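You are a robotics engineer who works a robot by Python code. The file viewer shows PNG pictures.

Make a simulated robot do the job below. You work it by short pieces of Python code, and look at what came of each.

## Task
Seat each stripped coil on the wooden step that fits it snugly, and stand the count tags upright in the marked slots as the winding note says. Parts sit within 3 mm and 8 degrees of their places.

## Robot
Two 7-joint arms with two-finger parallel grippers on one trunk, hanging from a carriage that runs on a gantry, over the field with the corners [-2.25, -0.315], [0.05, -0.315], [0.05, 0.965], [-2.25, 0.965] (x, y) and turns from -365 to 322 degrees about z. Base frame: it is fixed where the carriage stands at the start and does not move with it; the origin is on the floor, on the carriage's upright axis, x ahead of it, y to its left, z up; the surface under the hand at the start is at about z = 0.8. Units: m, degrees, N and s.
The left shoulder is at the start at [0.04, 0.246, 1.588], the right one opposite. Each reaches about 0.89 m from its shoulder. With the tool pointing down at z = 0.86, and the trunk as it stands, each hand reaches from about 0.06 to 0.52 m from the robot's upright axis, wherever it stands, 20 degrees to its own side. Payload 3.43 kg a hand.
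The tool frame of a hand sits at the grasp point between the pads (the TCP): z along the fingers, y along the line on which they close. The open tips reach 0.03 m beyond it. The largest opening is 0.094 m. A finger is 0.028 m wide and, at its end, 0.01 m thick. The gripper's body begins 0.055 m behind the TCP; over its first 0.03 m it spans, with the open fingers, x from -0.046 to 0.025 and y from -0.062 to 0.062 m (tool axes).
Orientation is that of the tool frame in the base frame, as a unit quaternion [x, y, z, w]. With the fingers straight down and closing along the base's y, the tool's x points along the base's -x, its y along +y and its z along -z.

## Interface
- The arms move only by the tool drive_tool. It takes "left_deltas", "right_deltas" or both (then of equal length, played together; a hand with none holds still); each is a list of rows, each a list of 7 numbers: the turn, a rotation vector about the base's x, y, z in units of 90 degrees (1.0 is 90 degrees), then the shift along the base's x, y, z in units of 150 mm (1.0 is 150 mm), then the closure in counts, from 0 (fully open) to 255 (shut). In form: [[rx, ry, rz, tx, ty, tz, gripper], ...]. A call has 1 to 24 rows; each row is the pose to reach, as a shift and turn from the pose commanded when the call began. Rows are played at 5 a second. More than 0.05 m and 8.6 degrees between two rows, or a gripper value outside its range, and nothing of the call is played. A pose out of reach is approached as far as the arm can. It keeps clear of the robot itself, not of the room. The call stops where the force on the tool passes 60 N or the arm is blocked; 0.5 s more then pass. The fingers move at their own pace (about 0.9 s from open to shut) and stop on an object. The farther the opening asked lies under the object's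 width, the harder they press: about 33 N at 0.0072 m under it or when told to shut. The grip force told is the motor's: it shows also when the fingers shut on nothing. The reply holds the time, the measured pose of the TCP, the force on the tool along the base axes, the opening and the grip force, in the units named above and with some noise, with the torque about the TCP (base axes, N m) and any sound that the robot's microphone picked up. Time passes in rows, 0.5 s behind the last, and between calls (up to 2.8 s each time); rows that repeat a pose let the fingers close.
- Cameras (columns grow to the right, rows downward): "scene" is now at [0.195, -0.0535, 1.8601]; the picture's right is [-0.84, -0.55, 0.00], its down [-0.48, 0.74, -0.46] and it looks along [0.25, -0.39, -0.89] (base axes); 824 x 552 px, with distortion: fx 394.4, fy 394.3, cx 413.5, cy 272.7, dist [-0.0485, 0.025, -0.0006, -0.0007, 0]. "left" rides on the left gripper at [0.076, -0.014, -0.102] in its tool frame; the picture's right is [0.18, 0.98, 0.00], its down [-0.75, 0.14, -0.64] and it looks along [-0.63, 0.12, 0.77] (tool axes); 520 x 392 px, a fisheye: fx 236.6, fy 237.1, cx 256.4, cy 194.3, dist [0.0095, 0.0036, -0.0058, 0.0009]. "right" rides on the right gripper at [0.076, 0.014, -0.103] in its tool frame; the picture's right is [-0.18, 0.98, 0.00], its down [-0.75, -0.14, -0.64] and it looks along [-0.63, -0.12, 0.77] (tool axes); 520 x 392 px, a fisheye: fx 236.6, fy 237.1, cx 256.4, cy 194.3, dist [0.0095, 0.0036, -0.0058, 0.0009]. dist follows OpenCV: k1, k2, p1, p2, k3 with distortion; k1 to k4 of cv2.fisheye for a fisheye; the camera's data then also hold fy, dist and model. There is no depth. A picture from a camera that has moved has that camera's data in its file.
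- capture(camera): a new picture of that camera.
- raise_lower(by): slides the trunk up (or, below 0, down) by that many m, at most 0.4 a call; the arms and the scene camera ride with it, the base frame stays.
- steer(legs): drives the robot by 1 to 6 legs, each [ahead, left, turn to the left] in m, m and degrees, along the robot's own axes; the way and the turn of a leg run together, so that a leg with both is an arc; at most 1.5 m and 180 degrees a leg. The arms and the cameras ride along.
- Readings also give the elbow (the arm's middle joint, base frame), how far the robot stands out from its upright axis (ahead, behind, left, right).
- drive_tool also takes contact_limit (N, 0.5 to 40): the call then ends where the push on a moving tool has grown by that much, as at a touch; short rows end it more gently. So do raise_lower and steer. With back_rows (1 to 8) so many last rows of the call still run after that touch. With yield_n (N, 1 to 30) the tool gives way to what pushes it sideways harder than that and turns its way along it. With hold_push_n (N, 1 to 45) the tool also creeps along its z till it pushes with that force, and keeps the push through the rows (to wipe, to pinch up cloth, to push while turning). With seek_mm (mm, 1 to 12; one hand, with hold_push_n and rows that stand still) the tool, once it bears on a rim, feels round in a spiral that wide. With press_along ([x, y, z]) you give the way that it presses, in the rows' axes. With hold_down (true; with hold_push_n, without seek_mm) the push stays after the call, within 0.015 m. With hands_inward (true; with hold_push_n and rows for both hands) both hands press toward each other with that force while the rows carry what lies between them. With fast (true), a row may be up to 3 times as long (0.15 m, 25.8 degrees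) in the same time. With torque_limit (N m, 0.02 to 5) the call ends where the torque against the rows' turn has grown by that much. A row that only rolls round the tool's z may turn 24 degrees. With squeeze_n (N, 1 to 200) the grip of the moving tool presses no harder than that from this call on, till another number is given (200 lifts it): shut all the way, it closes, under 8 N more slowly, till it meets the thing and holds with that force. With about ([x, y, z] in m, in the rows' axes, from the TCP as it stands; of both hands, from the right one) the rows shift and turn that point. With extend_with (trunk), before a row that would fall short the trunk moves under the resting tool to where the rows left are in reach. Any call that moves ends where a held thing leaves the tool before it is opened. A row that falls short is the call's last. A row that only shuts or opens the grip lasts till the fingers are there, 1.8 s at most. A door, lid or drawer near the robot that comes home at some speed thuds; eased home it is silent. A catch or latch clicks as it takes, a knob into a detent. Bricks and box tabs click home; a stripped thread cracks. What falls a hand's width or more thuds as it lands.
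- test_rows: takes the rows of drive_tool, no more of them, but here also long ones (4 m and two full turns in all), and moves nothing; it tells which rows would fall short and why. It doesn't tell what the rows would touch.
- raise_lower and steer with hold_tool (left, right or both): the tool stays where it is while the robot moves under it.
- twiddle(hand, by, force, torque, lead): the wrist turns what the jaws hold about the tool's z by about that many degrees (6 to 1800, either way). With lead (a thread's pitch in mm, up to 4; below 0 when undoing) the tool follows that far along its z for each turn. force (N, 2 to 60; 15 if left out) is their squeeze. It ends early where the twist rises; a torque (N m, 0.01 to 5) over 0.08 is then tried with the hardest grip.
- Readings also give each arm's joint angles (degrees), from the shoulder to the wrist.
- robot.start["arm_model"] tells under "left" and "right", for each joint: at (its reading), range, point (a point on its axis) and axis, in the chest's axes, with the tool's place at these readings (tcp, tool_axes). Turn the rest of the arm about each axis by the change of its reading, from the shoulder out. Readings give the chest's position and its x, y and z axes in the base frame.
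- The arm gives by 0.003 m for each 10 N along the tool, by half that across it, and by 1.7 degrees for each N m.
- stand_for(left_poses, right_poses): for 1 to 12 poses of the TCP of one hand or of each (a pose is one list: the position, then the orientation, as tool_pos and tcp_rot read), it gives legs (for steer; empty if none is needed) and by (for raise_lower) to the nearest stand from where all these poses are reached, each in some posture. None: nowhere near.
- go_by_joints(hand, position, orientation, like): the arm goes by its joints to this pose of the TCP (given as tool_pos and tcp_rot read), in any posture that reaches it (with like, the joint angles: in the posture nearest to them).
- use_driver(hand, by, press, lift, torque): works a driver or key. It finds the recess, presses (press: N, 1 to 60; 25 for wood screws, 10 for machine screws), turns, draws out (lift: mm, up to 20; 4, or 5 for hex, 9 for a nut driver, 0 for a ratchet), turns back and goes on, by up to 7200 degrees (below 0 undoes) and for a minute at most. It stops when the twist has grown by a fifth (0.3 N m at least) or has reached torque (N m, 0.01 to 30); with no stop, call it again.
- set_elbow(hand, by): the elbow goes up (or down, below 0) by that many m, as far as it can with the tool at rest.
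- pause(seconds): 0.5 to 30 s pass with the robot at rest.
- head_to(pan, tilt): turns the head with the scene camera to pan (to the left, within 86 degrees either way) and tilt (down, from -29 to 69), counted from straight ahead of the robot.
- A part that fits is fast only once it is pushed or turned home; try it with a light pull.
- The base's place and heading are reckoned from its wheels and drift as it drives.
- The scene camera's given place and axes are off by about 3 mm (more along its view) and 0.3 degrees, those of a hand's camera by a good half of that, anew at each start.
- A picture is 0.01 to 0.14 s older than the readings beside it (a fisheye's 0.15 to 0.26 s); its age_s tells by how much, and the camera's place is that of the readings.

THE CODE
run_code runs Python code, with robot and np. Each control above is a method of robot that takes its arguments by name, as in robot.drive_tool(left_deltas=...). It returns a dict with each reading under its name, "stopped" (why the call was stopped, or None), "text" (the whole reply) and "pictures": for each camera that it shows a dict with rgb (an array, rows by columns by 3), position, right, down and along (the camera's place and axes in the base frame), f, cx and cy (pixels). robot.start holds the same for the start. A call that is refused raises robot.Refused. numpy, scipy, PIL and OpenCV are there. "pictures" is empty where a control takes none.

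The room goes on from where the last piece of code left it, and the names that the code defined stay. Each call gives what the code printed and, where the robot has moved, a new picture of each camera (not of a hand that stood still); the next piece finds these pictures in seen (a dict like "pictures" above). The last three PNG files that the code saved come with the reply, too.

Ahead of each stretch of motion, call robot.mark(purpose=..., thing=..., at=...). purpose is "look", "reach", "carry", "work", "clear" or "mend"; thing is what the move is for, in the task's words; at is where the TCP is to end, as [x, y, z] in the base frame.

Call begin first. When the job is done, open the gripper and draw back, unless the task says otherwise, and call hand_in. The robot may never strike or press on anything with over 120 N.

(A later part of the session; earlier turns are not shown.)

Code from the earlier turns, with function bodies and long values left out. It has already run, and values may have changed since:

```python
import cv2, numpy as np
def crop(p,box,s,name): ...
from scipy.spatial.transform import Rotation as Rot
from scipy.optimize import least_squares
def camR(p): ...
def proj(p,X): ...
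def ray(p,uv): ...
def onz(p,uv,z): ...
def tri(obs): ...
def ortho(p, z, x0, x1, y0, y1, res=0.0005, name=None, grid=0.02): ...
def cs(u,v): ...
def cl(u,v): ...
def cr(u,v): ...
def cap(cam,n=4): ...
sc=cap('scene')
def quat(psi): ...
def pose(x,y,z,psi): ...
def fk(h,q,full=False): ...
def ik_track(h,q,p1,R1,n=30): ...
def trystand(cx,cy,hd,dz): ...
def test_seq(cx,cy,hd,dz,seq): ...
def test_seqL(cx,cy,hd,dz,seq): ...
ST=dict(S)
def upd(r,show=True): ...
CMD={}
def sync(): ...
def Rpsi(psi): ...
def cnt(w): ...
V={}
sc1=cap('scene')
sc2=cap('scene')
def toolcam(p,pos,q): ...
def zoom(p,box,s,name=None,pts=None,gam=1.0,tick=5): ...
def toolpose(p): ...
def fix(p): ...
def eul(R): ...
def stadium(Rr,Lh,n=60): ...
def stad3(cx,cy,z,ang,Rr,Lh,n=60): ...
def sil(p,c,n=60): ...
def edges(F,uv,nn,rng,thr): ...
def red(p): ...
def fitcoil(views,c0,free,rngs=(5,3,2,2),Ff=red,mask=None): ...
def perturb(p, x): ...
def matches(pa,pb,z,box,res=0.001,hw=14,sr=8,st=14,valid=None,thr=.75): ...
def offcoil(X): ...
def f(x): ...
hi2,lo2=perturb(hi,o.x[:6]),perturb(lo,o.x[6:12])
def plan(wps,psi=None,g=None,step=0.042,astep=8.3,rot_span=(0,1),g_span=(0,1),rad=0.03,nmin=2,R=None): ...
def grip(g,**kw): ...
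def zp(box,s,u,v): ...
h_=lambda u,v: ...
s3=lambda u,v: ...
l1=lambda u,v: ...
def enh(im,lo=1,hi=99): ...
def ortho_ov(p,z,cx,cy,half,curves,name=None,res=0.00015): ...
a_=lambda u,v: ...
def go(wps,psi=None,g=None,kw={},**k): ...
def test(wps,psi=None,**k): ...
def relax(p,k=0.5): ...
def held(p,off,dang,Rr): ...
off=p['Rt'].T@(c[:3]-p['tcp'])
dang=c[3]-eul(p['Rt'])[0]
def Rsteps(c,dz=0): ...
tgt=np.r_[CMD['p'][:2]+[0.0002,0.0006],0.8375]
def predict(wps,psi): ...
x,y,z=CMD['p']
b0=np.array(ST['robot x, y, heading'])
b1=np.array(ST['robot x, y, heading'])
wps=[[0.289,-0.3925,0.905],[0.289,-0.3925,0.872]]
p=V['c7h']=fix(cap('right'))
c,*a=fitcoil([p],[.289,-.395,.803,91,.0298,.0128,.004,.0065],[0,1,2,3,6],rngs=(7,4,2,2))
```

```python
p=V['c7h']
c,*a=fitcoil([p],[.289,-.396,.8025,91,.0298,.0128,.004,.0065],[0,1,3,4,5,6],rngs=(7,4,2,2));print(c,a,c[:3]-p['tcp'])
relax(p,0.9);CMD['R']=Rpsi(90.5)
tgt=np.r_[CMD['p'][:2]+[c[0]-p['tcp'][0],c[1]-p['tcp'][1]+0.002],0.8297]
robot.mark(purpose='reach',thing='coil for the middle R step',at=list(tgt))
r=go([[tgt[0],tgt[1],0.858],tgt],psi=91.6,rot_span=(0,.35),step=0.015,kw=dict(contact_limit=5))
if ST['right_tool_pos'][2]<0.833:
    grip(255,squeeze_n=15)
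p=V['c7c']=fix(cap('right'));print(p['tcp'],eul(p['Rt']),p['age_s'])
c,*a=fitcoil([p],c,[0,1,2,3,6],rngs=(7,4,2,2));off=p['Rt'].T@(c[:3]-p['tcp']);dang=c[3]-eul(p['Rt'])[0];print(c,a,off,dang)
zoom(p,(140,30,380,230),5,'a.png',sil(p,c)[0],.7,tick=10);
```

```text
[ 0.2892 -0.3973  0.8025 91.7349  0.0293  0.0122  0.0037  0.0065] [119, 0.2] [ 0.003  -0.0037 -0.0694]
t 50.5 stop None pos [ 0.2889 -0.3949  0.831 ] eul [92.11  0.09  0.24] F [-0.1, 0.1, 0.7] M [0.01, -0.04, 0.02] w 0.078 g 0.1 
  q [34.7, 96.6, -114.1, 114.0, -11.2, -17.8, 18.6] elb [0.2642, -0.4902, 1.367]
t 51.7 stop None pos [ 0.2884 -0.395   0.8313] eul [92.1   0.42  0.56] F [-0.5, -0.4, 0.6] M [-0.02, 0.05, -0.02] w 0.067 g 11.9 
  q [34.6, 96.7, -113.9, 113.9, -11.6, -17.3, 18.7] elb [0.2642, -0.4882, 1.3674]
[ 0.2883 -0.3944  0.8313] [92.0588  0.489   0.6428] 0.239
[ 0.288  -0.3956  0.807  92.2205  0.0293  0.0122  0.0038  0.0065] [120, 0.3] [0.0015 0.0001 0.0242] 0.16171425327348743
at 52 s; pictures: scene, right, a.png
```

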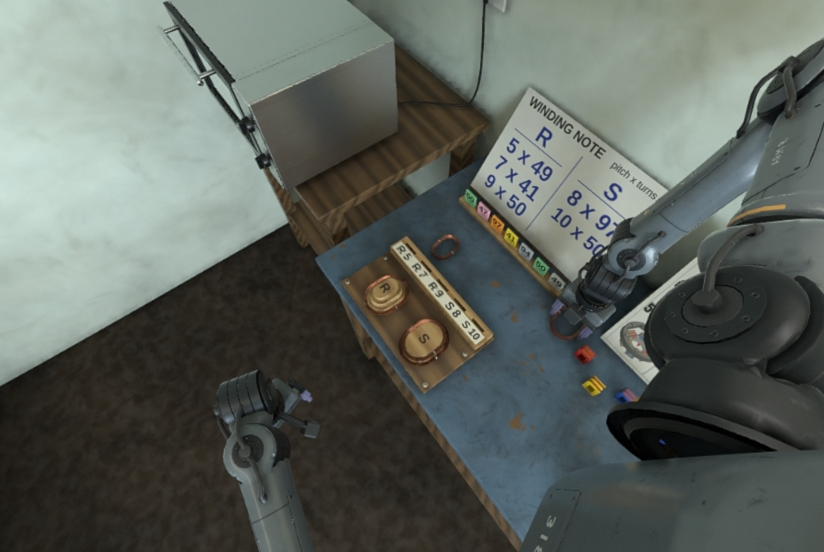

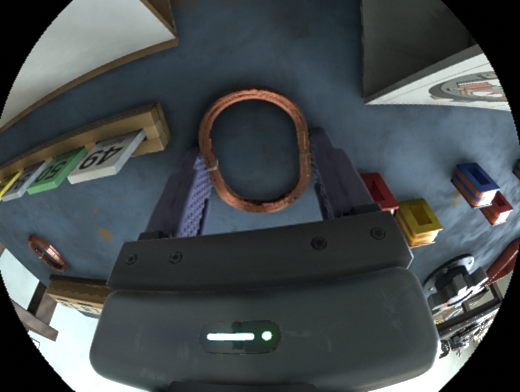

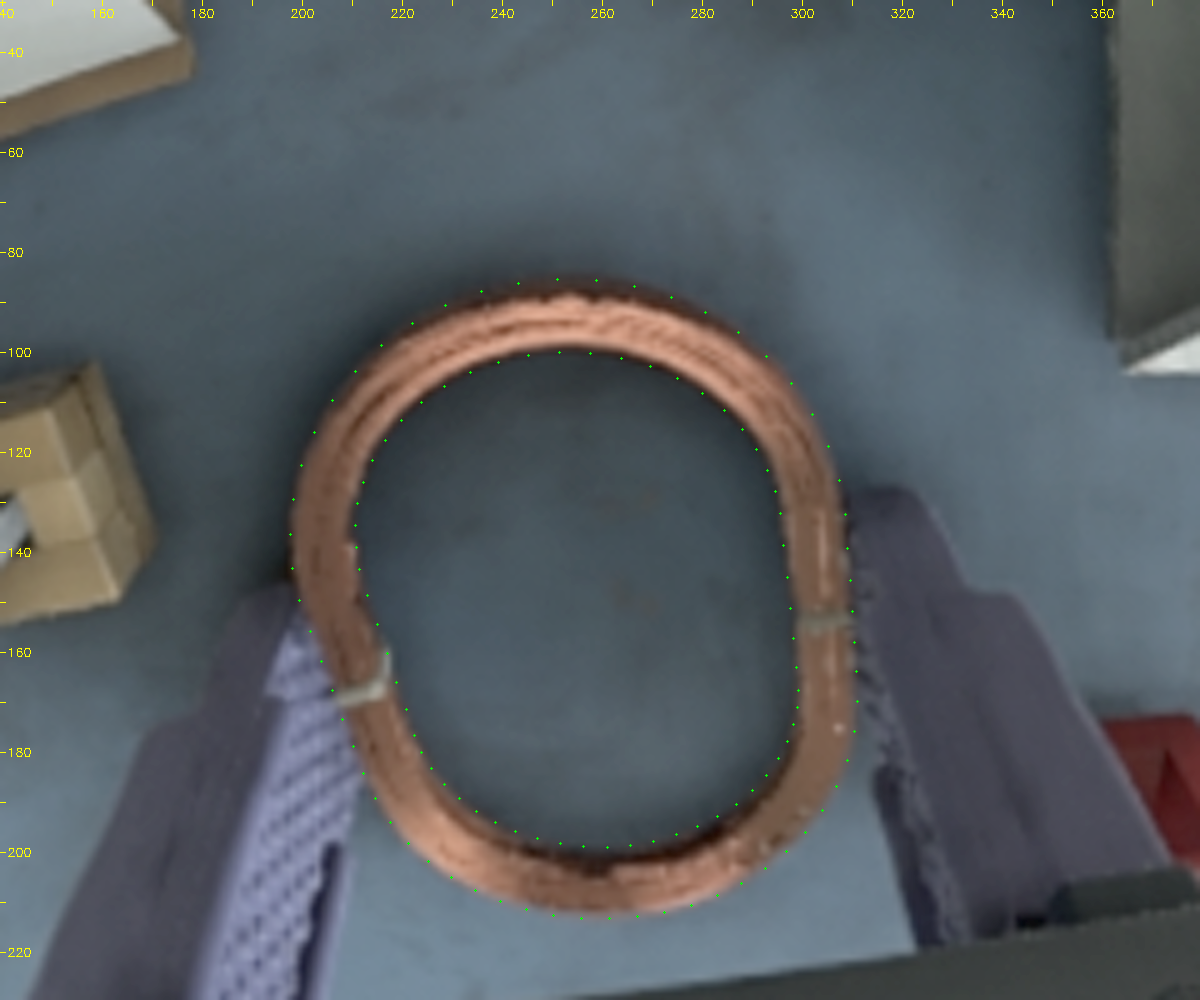

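```python
c[4]=.0298;c[5]=.0126
c,*a=fitcoil([p],c,[0,1,2,3,6],rngs=(3,2,2));off=p['Rt'].T@(c[:3]-p['tcp']);dang=c[3]-eul(p['Rt'])[0];print(c,a,off,dang)
x,y,z=CMD['p'];ty=-0.1040+off[0]
robot.mark(purpose='carry',thing='coil to the middle R step',at=[0.587,ty,0.856])
r=go([[x,y,0.895],[0.587,ty,0.915],[0.587,ty,0.888]],psi=89.5,rot_span=(.2,.9))
p=V['c7s']=fix(cap('right'));print(p['tcp'],eul(p['Rt']),p['age_s'])
c=held(p,off,dang,.0298);print(np.array(c))
zoom(p,(140,40,380,240),5,'a.png',sil(p,c)[0],.7,tick=10);
ortho_ov(p,0.836,0.586,-0.105,0.06,Rsteps(c),'b.png',res=0.00012);
```

```text
[ 0.2882 -0.3941  0.8047 92.2034  0.0298  0.0126  0.0039  0.0065] [120, 0.3] [ 0.     -0.0002  0.0266] 0.14463522154186137
t 55.2 stop None pos [ 0.5866 -0.1022  0.8888] eul [89.92  0.16  0.  ] F [-0.2, 0.2, -1.0] M [0.04, 0.02, 0.01] w 0.0669 g 12.3 
  q [61.3, 51.7, -86.6, 88.3, -69.8, -16.6, 53.1] elb [0.4444, -0.3268, 1.2577]
[ 0.5866 -0.103   0.8874] [89.8762  0.2863 -0.0685] 0.216
[ 0.5867 -0.103   0.8608 90.0209  0.0298  0.0128  0.0037  0.0065]
at 55 s; pictures: scene, right, a.png, b.png
```

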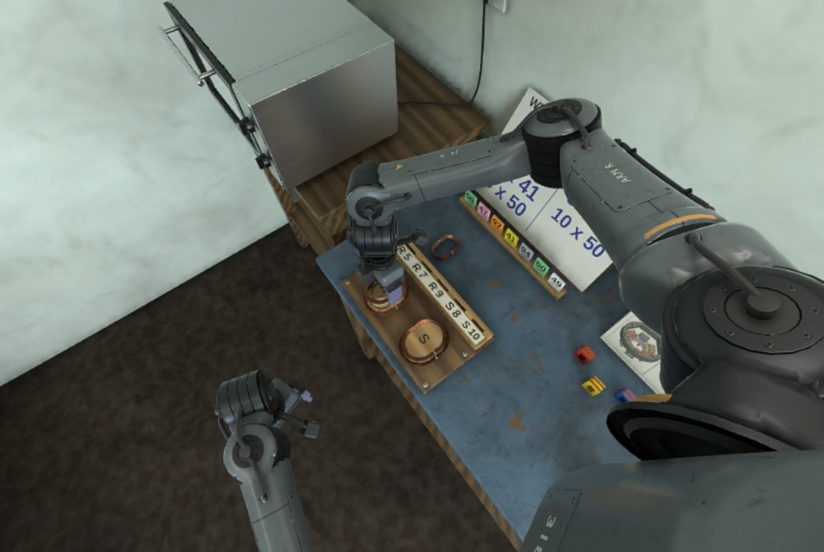

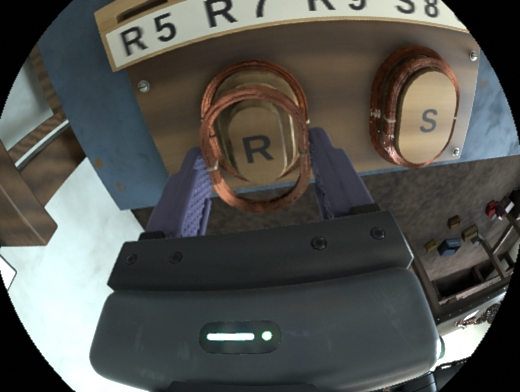

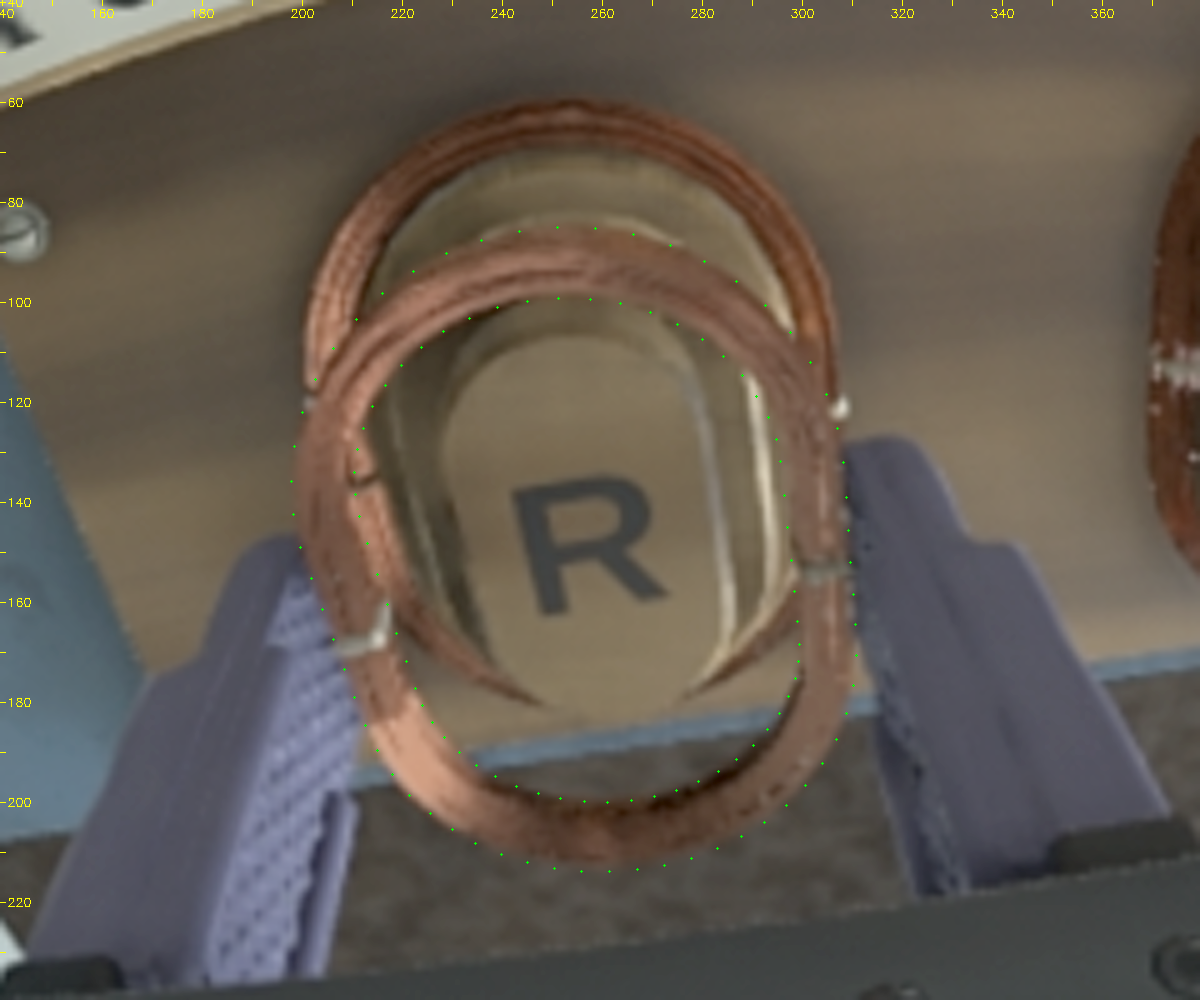

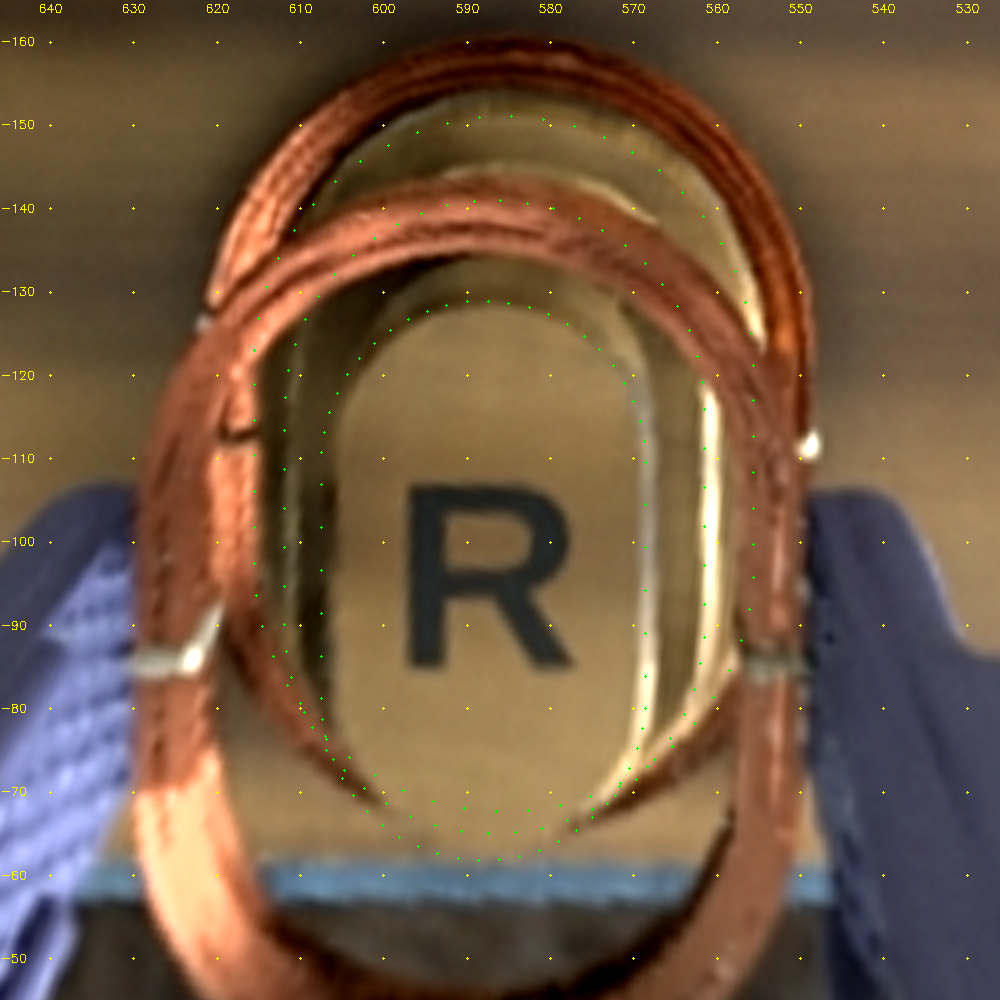

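```python
def patchmatch(pa,pb,X,hw=0.012,res=0.0003,sr=0.007):
    def o(p,h):
        n=int(round(h/res));g=np.arange(-n,n+1)*res;XX,YY=np.meshgrid(X[0]+g,X[1]+g)
        uv=proj(p,np.stack([XX,YY,np.full_like(XX,X[2])],-1)).astype(np.float32)
        return cv2.remap(p['rgb'].astype(np.float32).mean(2),uv[...,0],uv[...,1],cv2.INTER_CUBIC),n
    A,na=o(pa,hw);B,nb=o(pb,hw+sr);m=cv2.matchTemplate(B,A,cv2.TM_CCOEFF_NORMED);j,i=np.unravel_index(m.argmax(),m.shape)
    if min(i,j)<1 or max(i,j)>m.shape[0]-2: return None,0
    di=.5*(m[j,i-1]-m[j,i+1])/(m[j,i-1]-2*m[j,i]+m[j,i+1]);dj=.5*(m[j-1,i]-m[j+1,i])/(m[j-1,i]-2*m[j,i]+m[j+1,i])
    return proj(pb,X+[(i+di-nb+na)*res,(j+dj-nb+na)*res,0]),m.max()
def register(pa,pb,feats,thr=.75,sg=(3,3,3,.2,.2,.4),verbose=True):
    Xs=[];U=[]
    for X,hw in feats:
        uv,s=patchmatch(pa,pb,X,hw)
        if s>thr: Xs.append(X);U.append(uv)
    Xs=np.array(Xs);U=np.array(U)
    o=least_squares(lambda x:np.r_[(proj(perturb(pb,x),Xs)-U).ravel()/.25,x/np.array(sg)],np.zeros(6),loss='soft_l1')
    if verbose: print('reg',len(Xs),o.x,np.round(o.fun[:-6]*.25,2))
    return perturb(pb,o.x)
ref=V['c9s']
FR=[(onz(ref,[257,152],.851),.012),(onz(ref,[428,123],.837),.012),(onz(ref,[142,89.5],.81),.007),(onz(ref,[132,45],.834),.010),(onz(ref,[164,29],.834),.010),(onz(ref,[474,56.5],.81),.007),(onz(ref,[456,153],.81),.007)]
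p2=register(ref,V['c7s'],FR);c=held(p2,off,dang,.0298);print(np.array(c))
RC=np.array([0.5884,-0.1035]);d=RC-c[:2];print(d)
```

```text
reg 7 [ 2.3118  0.052   2.1625 -0.0305 -0.1183  0.001 ] [ 0.04 -0.01  0.03 -0.03  0.06  0.04 -0.09 -0.03 -0.01 -0.   -0.01  0.04 -0.05  0.  ]
[ 0.5891 -0.103   0.863  90.0217  0.0298  0.0128  0.0037  0.0065]
[-0.0007 -0.0005]
at 55 s; pictures: none, as the robot has not moved
```

```python
tgt=np.r_[CMD['p'][:2]+[-0.0008,-0.0007],0.852]
robot.mark(purpose='carry',thing='coil to the middle R step',at=list(tgt))
r=go([[tgt[0],tgt[1],0.878],tgt],step=0.01,kw=dict(contact_limit=5))
p=V['c7d']=fix(cap('right'));print(p['tcp'],eul(p['Rt']),p['age_s'])
c=held(p,off,dang,.0298)
zoom(p,(140,40,380,240),5,'a.png',sil(p,c)[0],.7,tick=10);
```

```text
t 57.4 stop stopped in row 7 (right hand): the force on the tool changed by as much as was asked; the commanded pose now lies on the row's line, as far along as the tool got pos [ 0.5853 -0.1031  0.8567] eul [89.92  0.32  0.  ] F [-0.3, 0.0, -0.3] M [0.01, 0.05, -0.02] w 0.0669 g 12.2 
  q [58.5, 49.7, -87.5, 84.1, -65.8, -17.2, 50.2] elb [0.4423, -0.3217, 1.2414]
[ 0.5868 -0.1025  0.8564] [89.9835  0.3539  0.0548] 0.241
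at 57 s; pictures: scene, right, a.png
```

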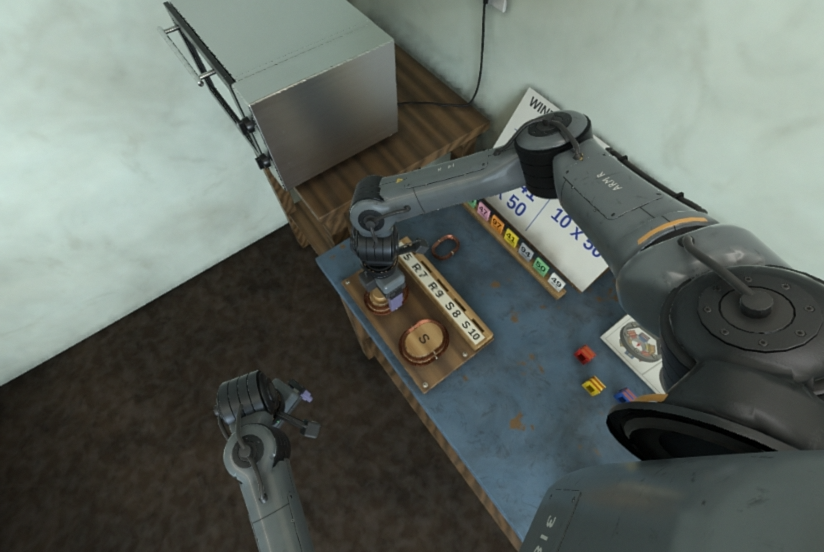

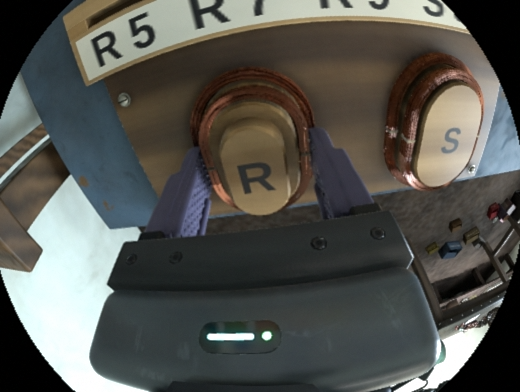

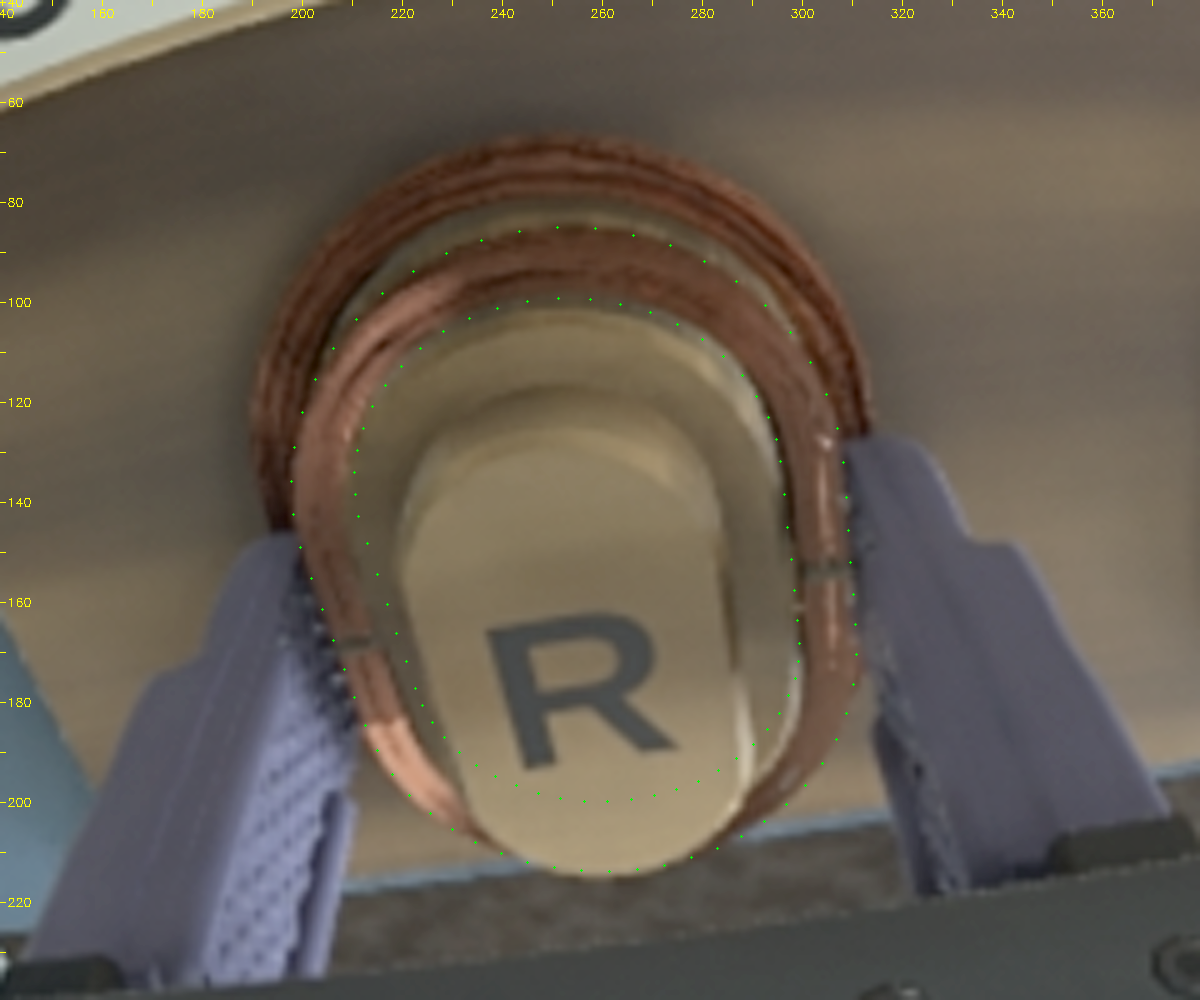

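```python
p2=register(ref,V['c7d'],FR);print(np.array(held(p2,off,dang,.0298)))
relax(V['c7d'],0.5);CMD['R']=Rpsi(89.85)
x,y,z=CMD['p']
wps=[[x,y,0.915],[0.607,-0.299,0.90],[0.607,-0.299,0.865]]
robot.mark(purpose='clear',thing='coil on the middle R step',at=[x,y,0.915])
grip(cnt(0.078))
robot.mark(purpose='reach',thing='smallest coil',at=[0.607,-0.299,0.83])
r=go(wps,psi=96.5,rot_span=(.2,.9),g=cnt(0.066),g_span=(.35,.6))
p=V['c5h']=fix(cap('right'));print(p['tcp'],eul(p['Rt']),p['age_s'])
c,*a=fitcoil([p],[.607,-.299,.803,96.5,.0219,.0126,.004,.0065],[0,1,2,3,6],rngs=(7,4,2,2));print(c,a,c[:3]-p['tcp'])
c2,*a=fitcoil([p],[.607,-.299,.802,96.5,.0219,.0126,.004,.0065],[0,1,3,4,5,6],rngs=(7,4,2,2));print(c2,a,c2[:3]-p['tcp'])
zoom(p,(140,30,380,230),5,'a.png',sil(p,c)[0],.7,tick=10);
```

```text
reg 6 [ 0.8935 -0.9227  0.4344 -0.0462 -0.1659 -0.0612] [-0.01  0.09 -0.02  0.   -0.09 -0.04  0.04 -0.    0.04 -0.01 -0.   -0.08]
[ 0.5878 -0.1034  0.8303 90.067   0.0298  0.0128  0.0037  0.0065]
t 58.2 stop None pos [ 0.5844 -0.1038  0.8561] eul [89.84  0.73  0.41] F [-0.6, -0.3, 0.9] M [-0.01, -0.04, -0.04] w 0.0779 g 0.0 
  q [58.5, 49.8, -87.4, 83.9, -65.8, -16.6, 49.8] elb [0.4422, -0.3205, 1.2421]
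t 60.4 stop None pos [ 0.6058 -0.2995  0.8665] eul [96.48  0.34  0.31] F [1.0, 0.7, 0.8] M [0.0, 0.04, -0.03] w 0.0662 g 0.0 
  q [56.9, 68.4, -88.7, 78.4, -58.8, -5.2, 21.7] elb [0.3915, -0.4063, 1.2873]
[ 0.6061 -0.2999  0.8658] [96.5214  0.5763  0.312 ] 0.22
[ 0.6075 -0.2982  0.8018 96.3926  0.0219  0.0126  0.0041  0.0065] [120, 0.29] [ 0.0015  0.0017 -0.064 ]
[ 0.6075 -0.2982  0.802  96.3203  0.0218  0.0127  0.0041  0.0065] [120, 0.3] [ 0.0015  0.0017 -0.0638]
at 60 s; pictures: scene, right, a.png
```

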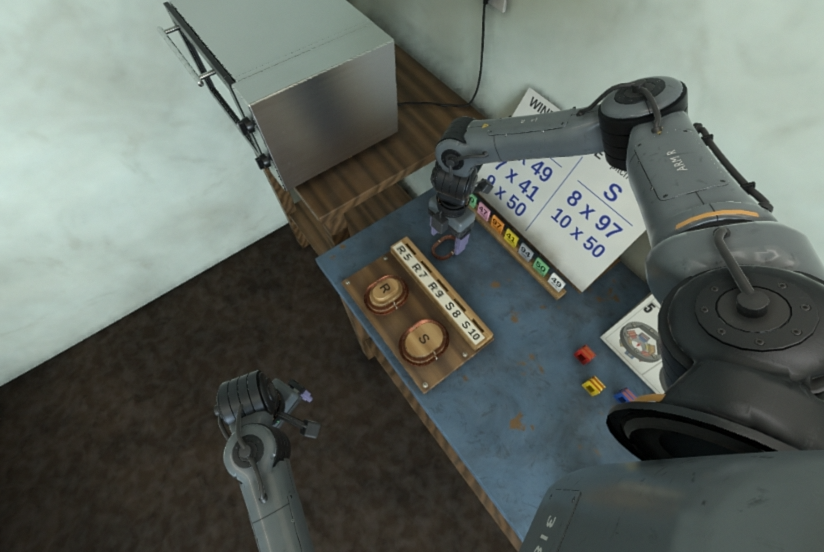

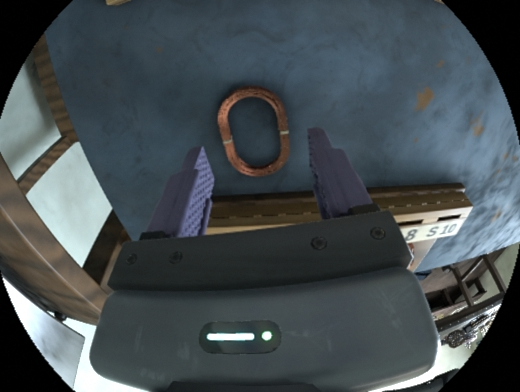

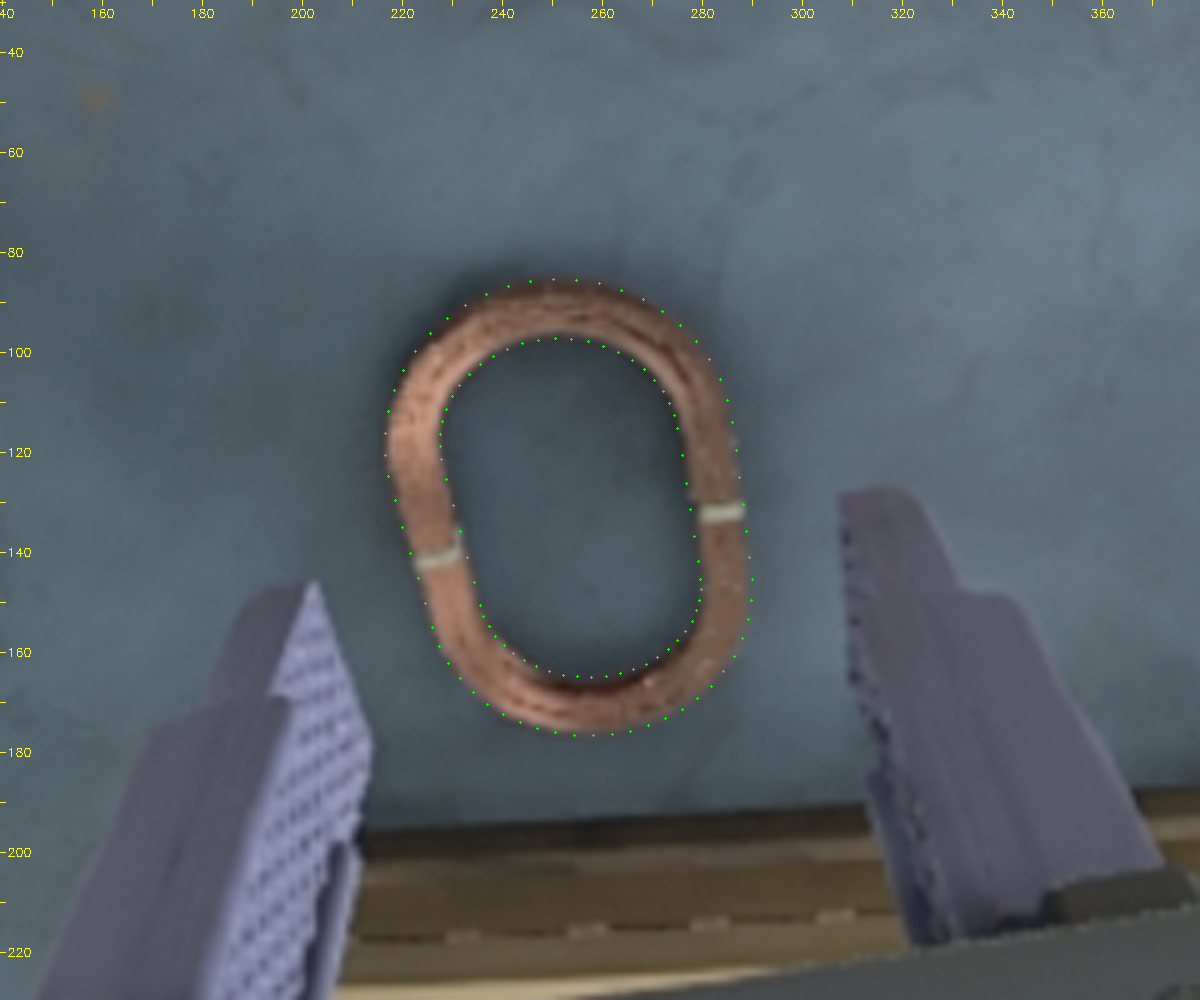

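```python
def relax(p,k=0.5):
    m=(p['tcp']+np.array(ST['right_tool_pos']))/2;CMD['p']=CMD['p']+k*(m-CMD['p'])
    CMD['R']=Rot.concatenate([Rot.from_matrix(p['Rt']),Rot.from_quat(ST['right_tcp_rot'])]).mean(weights=[.65,.35])
relax(p,.7)
tgt=np.r_[CMD['p'][:2]+[0.0015,0.0015],0.8295]
robot.mark(purpose='reach',thing='smallest coil',at=list(tgt))
r=go([[tgt[0],tgt[1],0.855],tgt],psi=96.4,rot_span=(0,.35),step=0.015,kw=dict(contact_limit=5))
if ST['right_tool_pos'][2]<0.833:
    grip(255,squeeze_n=15)
p=V['c5c']=fix(cap('right'));print(p['tcp'],eul(p['Rt']),p['age_s'])
c,*a=fitcoil([p],c,[0,1,2,3,6],rngs=(7,4,2,2));off=p['Rt'].T@(c[:3]-p['tcp']);dang=c[3]-eul(p['Rt'])[0];print(c,a,off,dang)
zoom(p,(140,30,380,230),5,'a.png',sil(p,c)[0],.7,tick=10);
```

```text
t 62.2 stop None pos [ 0.6075 -0.2985  0.8301] eul [96.49  0.09  0.08] F [0.2, 0.3, -0.1] M [-0.02, 0.0, 0.01] w 0.0662 g 0.1 
  q [53.7, 64.5, -89.5, 73.0, -54.5, -5.1, 20.1] elb [0.398, -0.3922, 1.2651]
t 63.9 stop None pos [ 0.6074 -0.2984  0.83  ] eul [96.32  0.09  0.08] F [-0.7, 0.1, 1.2] M [0.03, -0.02, 0.02] w 0.051 g 12.8 
  q [53.7, 64.5, -89.4, 72.9, -54.6, -5.1, 20.2] elb [0.398, -0.3922, 1.2651]
[ 0.6087 -0.2979  0.8307] [96.4264 -0.0014  0.0269] 0.244
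[ 0.6088 -0.2972  0.8049 96.0617  0.0219  0.0126  0.004   0.0065] [120, 0.35] [-0.0008 -0.0002  0.0257] -0.36478564039504136
at 64 s; pictures: scene, right, a.png
```

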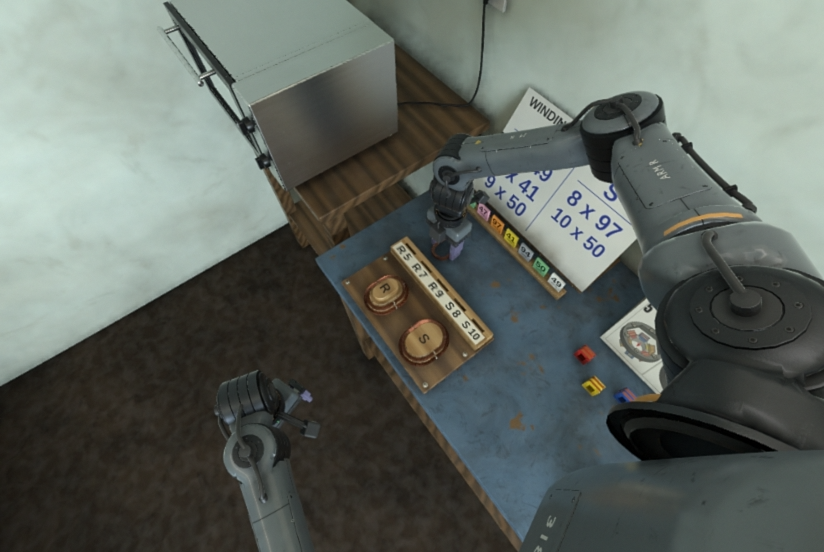

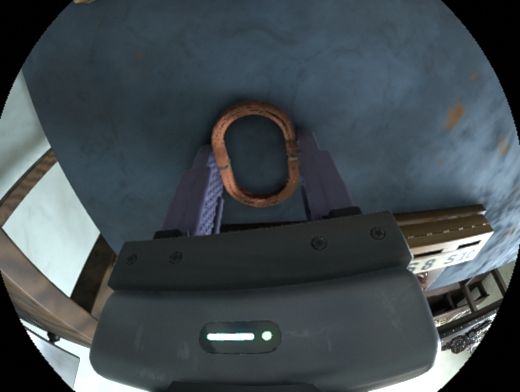

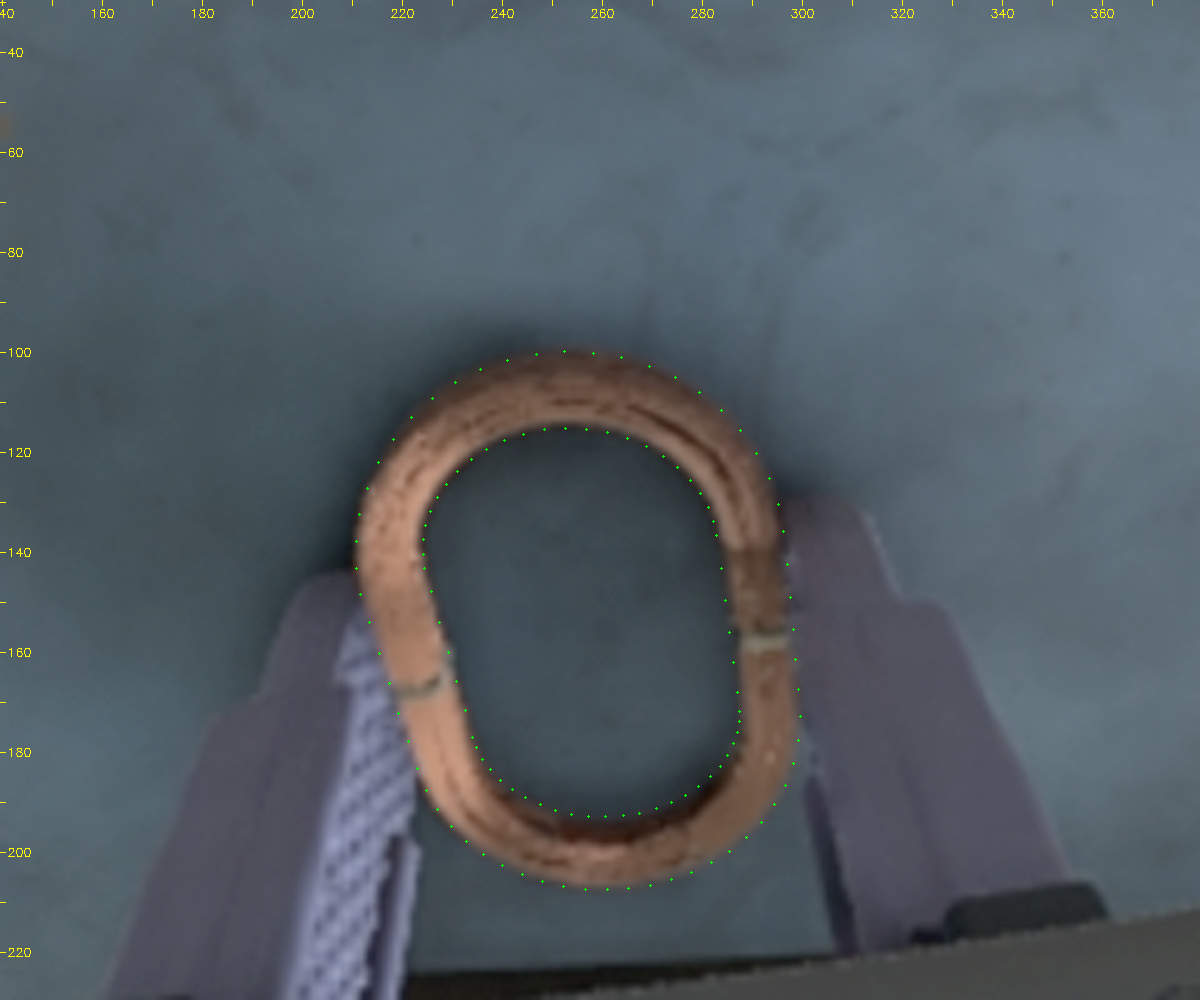

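```python
relax(p,.5)
x,y,z=CMD['p'];ty=-0.1033+off[0]
robot.mark(purpose='carry',thing='smallest coil to the top R step',at=[0.587,ty,0.870])
r=go([[x,y,0.905],[0.5868,ty,0.915],[0.5868,ty,0.892]],psi=90,rot_span=(.2,.9))
p=V['c5s']=fix(cap('right'));print(p['tcp'],eul(p['Rt']),p['age_s'])
p2=register(ref,p,FR);c=held(p2,off,dang,.0219);d=RC-c[:2];print(np.array(c),d)
zoom(p2,(140,40,380,240),5,'a.png',sil(p2,c)[0],.7,tick=10);
```

```text
t 66.2 stop None pos [ 0.5871 -0.1049  0.8901] eul [90.32  0.24 -0.08] F [-0.4, 0.2, -0.8] M [-0.01, 0.01, -0.01] w 0.051 g 12.9 
  q [60.4, 51.9, -84.9, 88.4, -70.7, -17.3, 52.4] elb [0.4428, -0.3292, 1.2508]
[ 0.5882 -0.1038  0.8899] [90.2035  0.1876 -0.16  ] 0.243
reg 7 [ 0.994  -1.2772  2.6718 -0.0346 -0.1224 -0.0022] [ 0.05  0.    0.02 -0.01  0.01 -0.01 -0.07 -0.04 -0.01  0.04 -0.05  0.06  0.01 -0.03]
[ 0.5893 -0.1044  0.8668 89.8361  0.0219  0.0128  0.0037  0.0065] [-0.0009  0.0009]
at 66 s; pictures: scene, right, a.png
```

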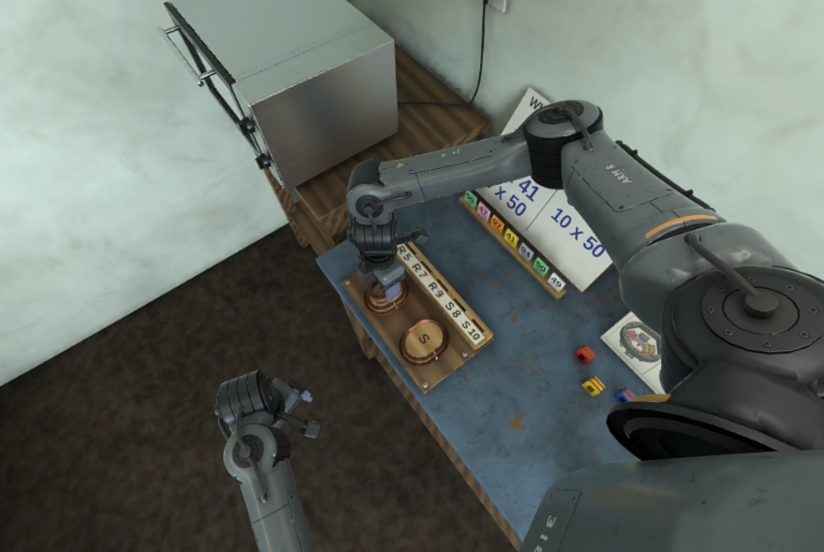

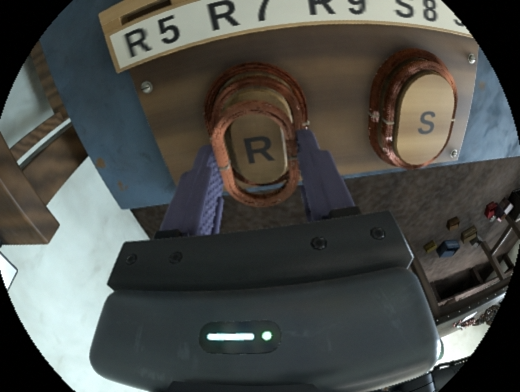

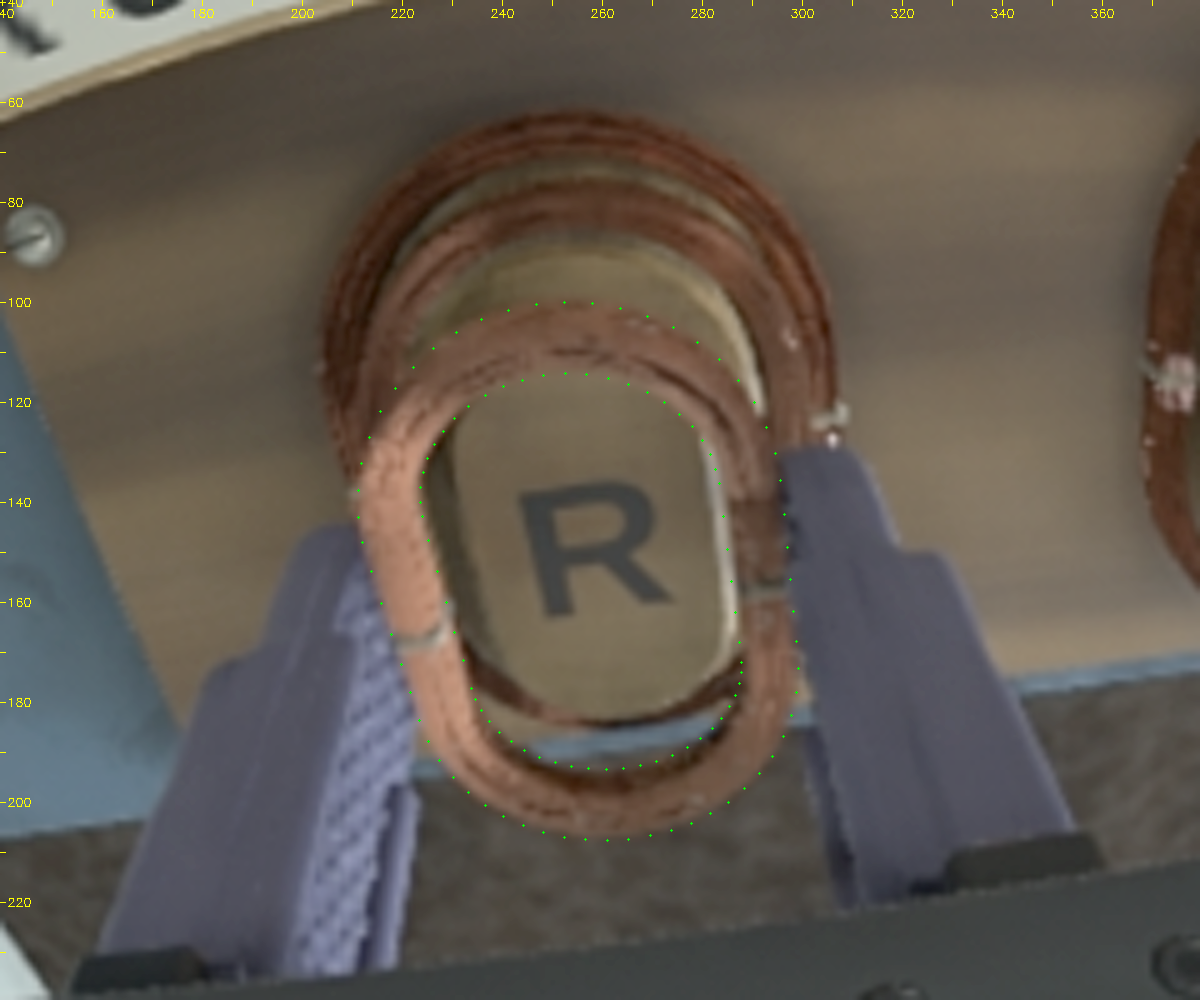

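```python
tgt=np.r_[CMD['p'][:2]+[-0.0007,0.0007],0.867]
robot.mark(purpose='carry',thing='smallest coil to the top R step',at=list(tgt))
r=go([[tgt[0],tgt[1],0.887],tgt],step=0.01,kw=dict(contact_limit=5))
p=V['c5d']=fix(cap('right'));print(p['tcp'],eul(p['Rt']),p['age_s'])
p2=register(ref,p,FR);c=held(p2,off,dang,.0219);print(np.array(c))
zoom(p2,(140,40,380,240),4,'a.png',None,.7,tick=10);
zoom(V['c7c'],(0,90,180,210),7,'b.png',None,.7,tick=5);
zoom(V['c8h'],(385,0,485,85),10,'c.png',None,.8,tick=5);
```

```text
t 68.0 stop stopped in row 5 (right hand): the force on the tool changed by as much as was asked; the commanded pose now lies on the row's line, as far along as the tool got pos [ 0.5862 -0.104   0.8685] eul [90.32  0.32 -0.16] F [-1.4, -1.4, 0.9] M [-0.06, 0.05, -0.05] w 0.051 g 12.9 
  q [58.7, 50.5, -85.5, 85.7, -68.3, -17.8, 50.6] elb [0.4411, -0.3213, 1.2454]
[ 0.5876 -0.1035  0.8705] [90.3018  0.1146 -0.2378] 0.234
reg 6 [ 1.047  -0.8859  0.4437 -0.0184  0.0289  0.0171] [-0.05  0.09  0.07 -0.05  0.02 -0.09  0.03  0.   -0.01  0.03 -0.05 -0.01]
[ 0.5887 -0.1037  0.8452 89.9542  0.0219  0.0128  0.0037  0.0065]
at 68 s; pictures: scene, right, a.png, b.png, c.png
```

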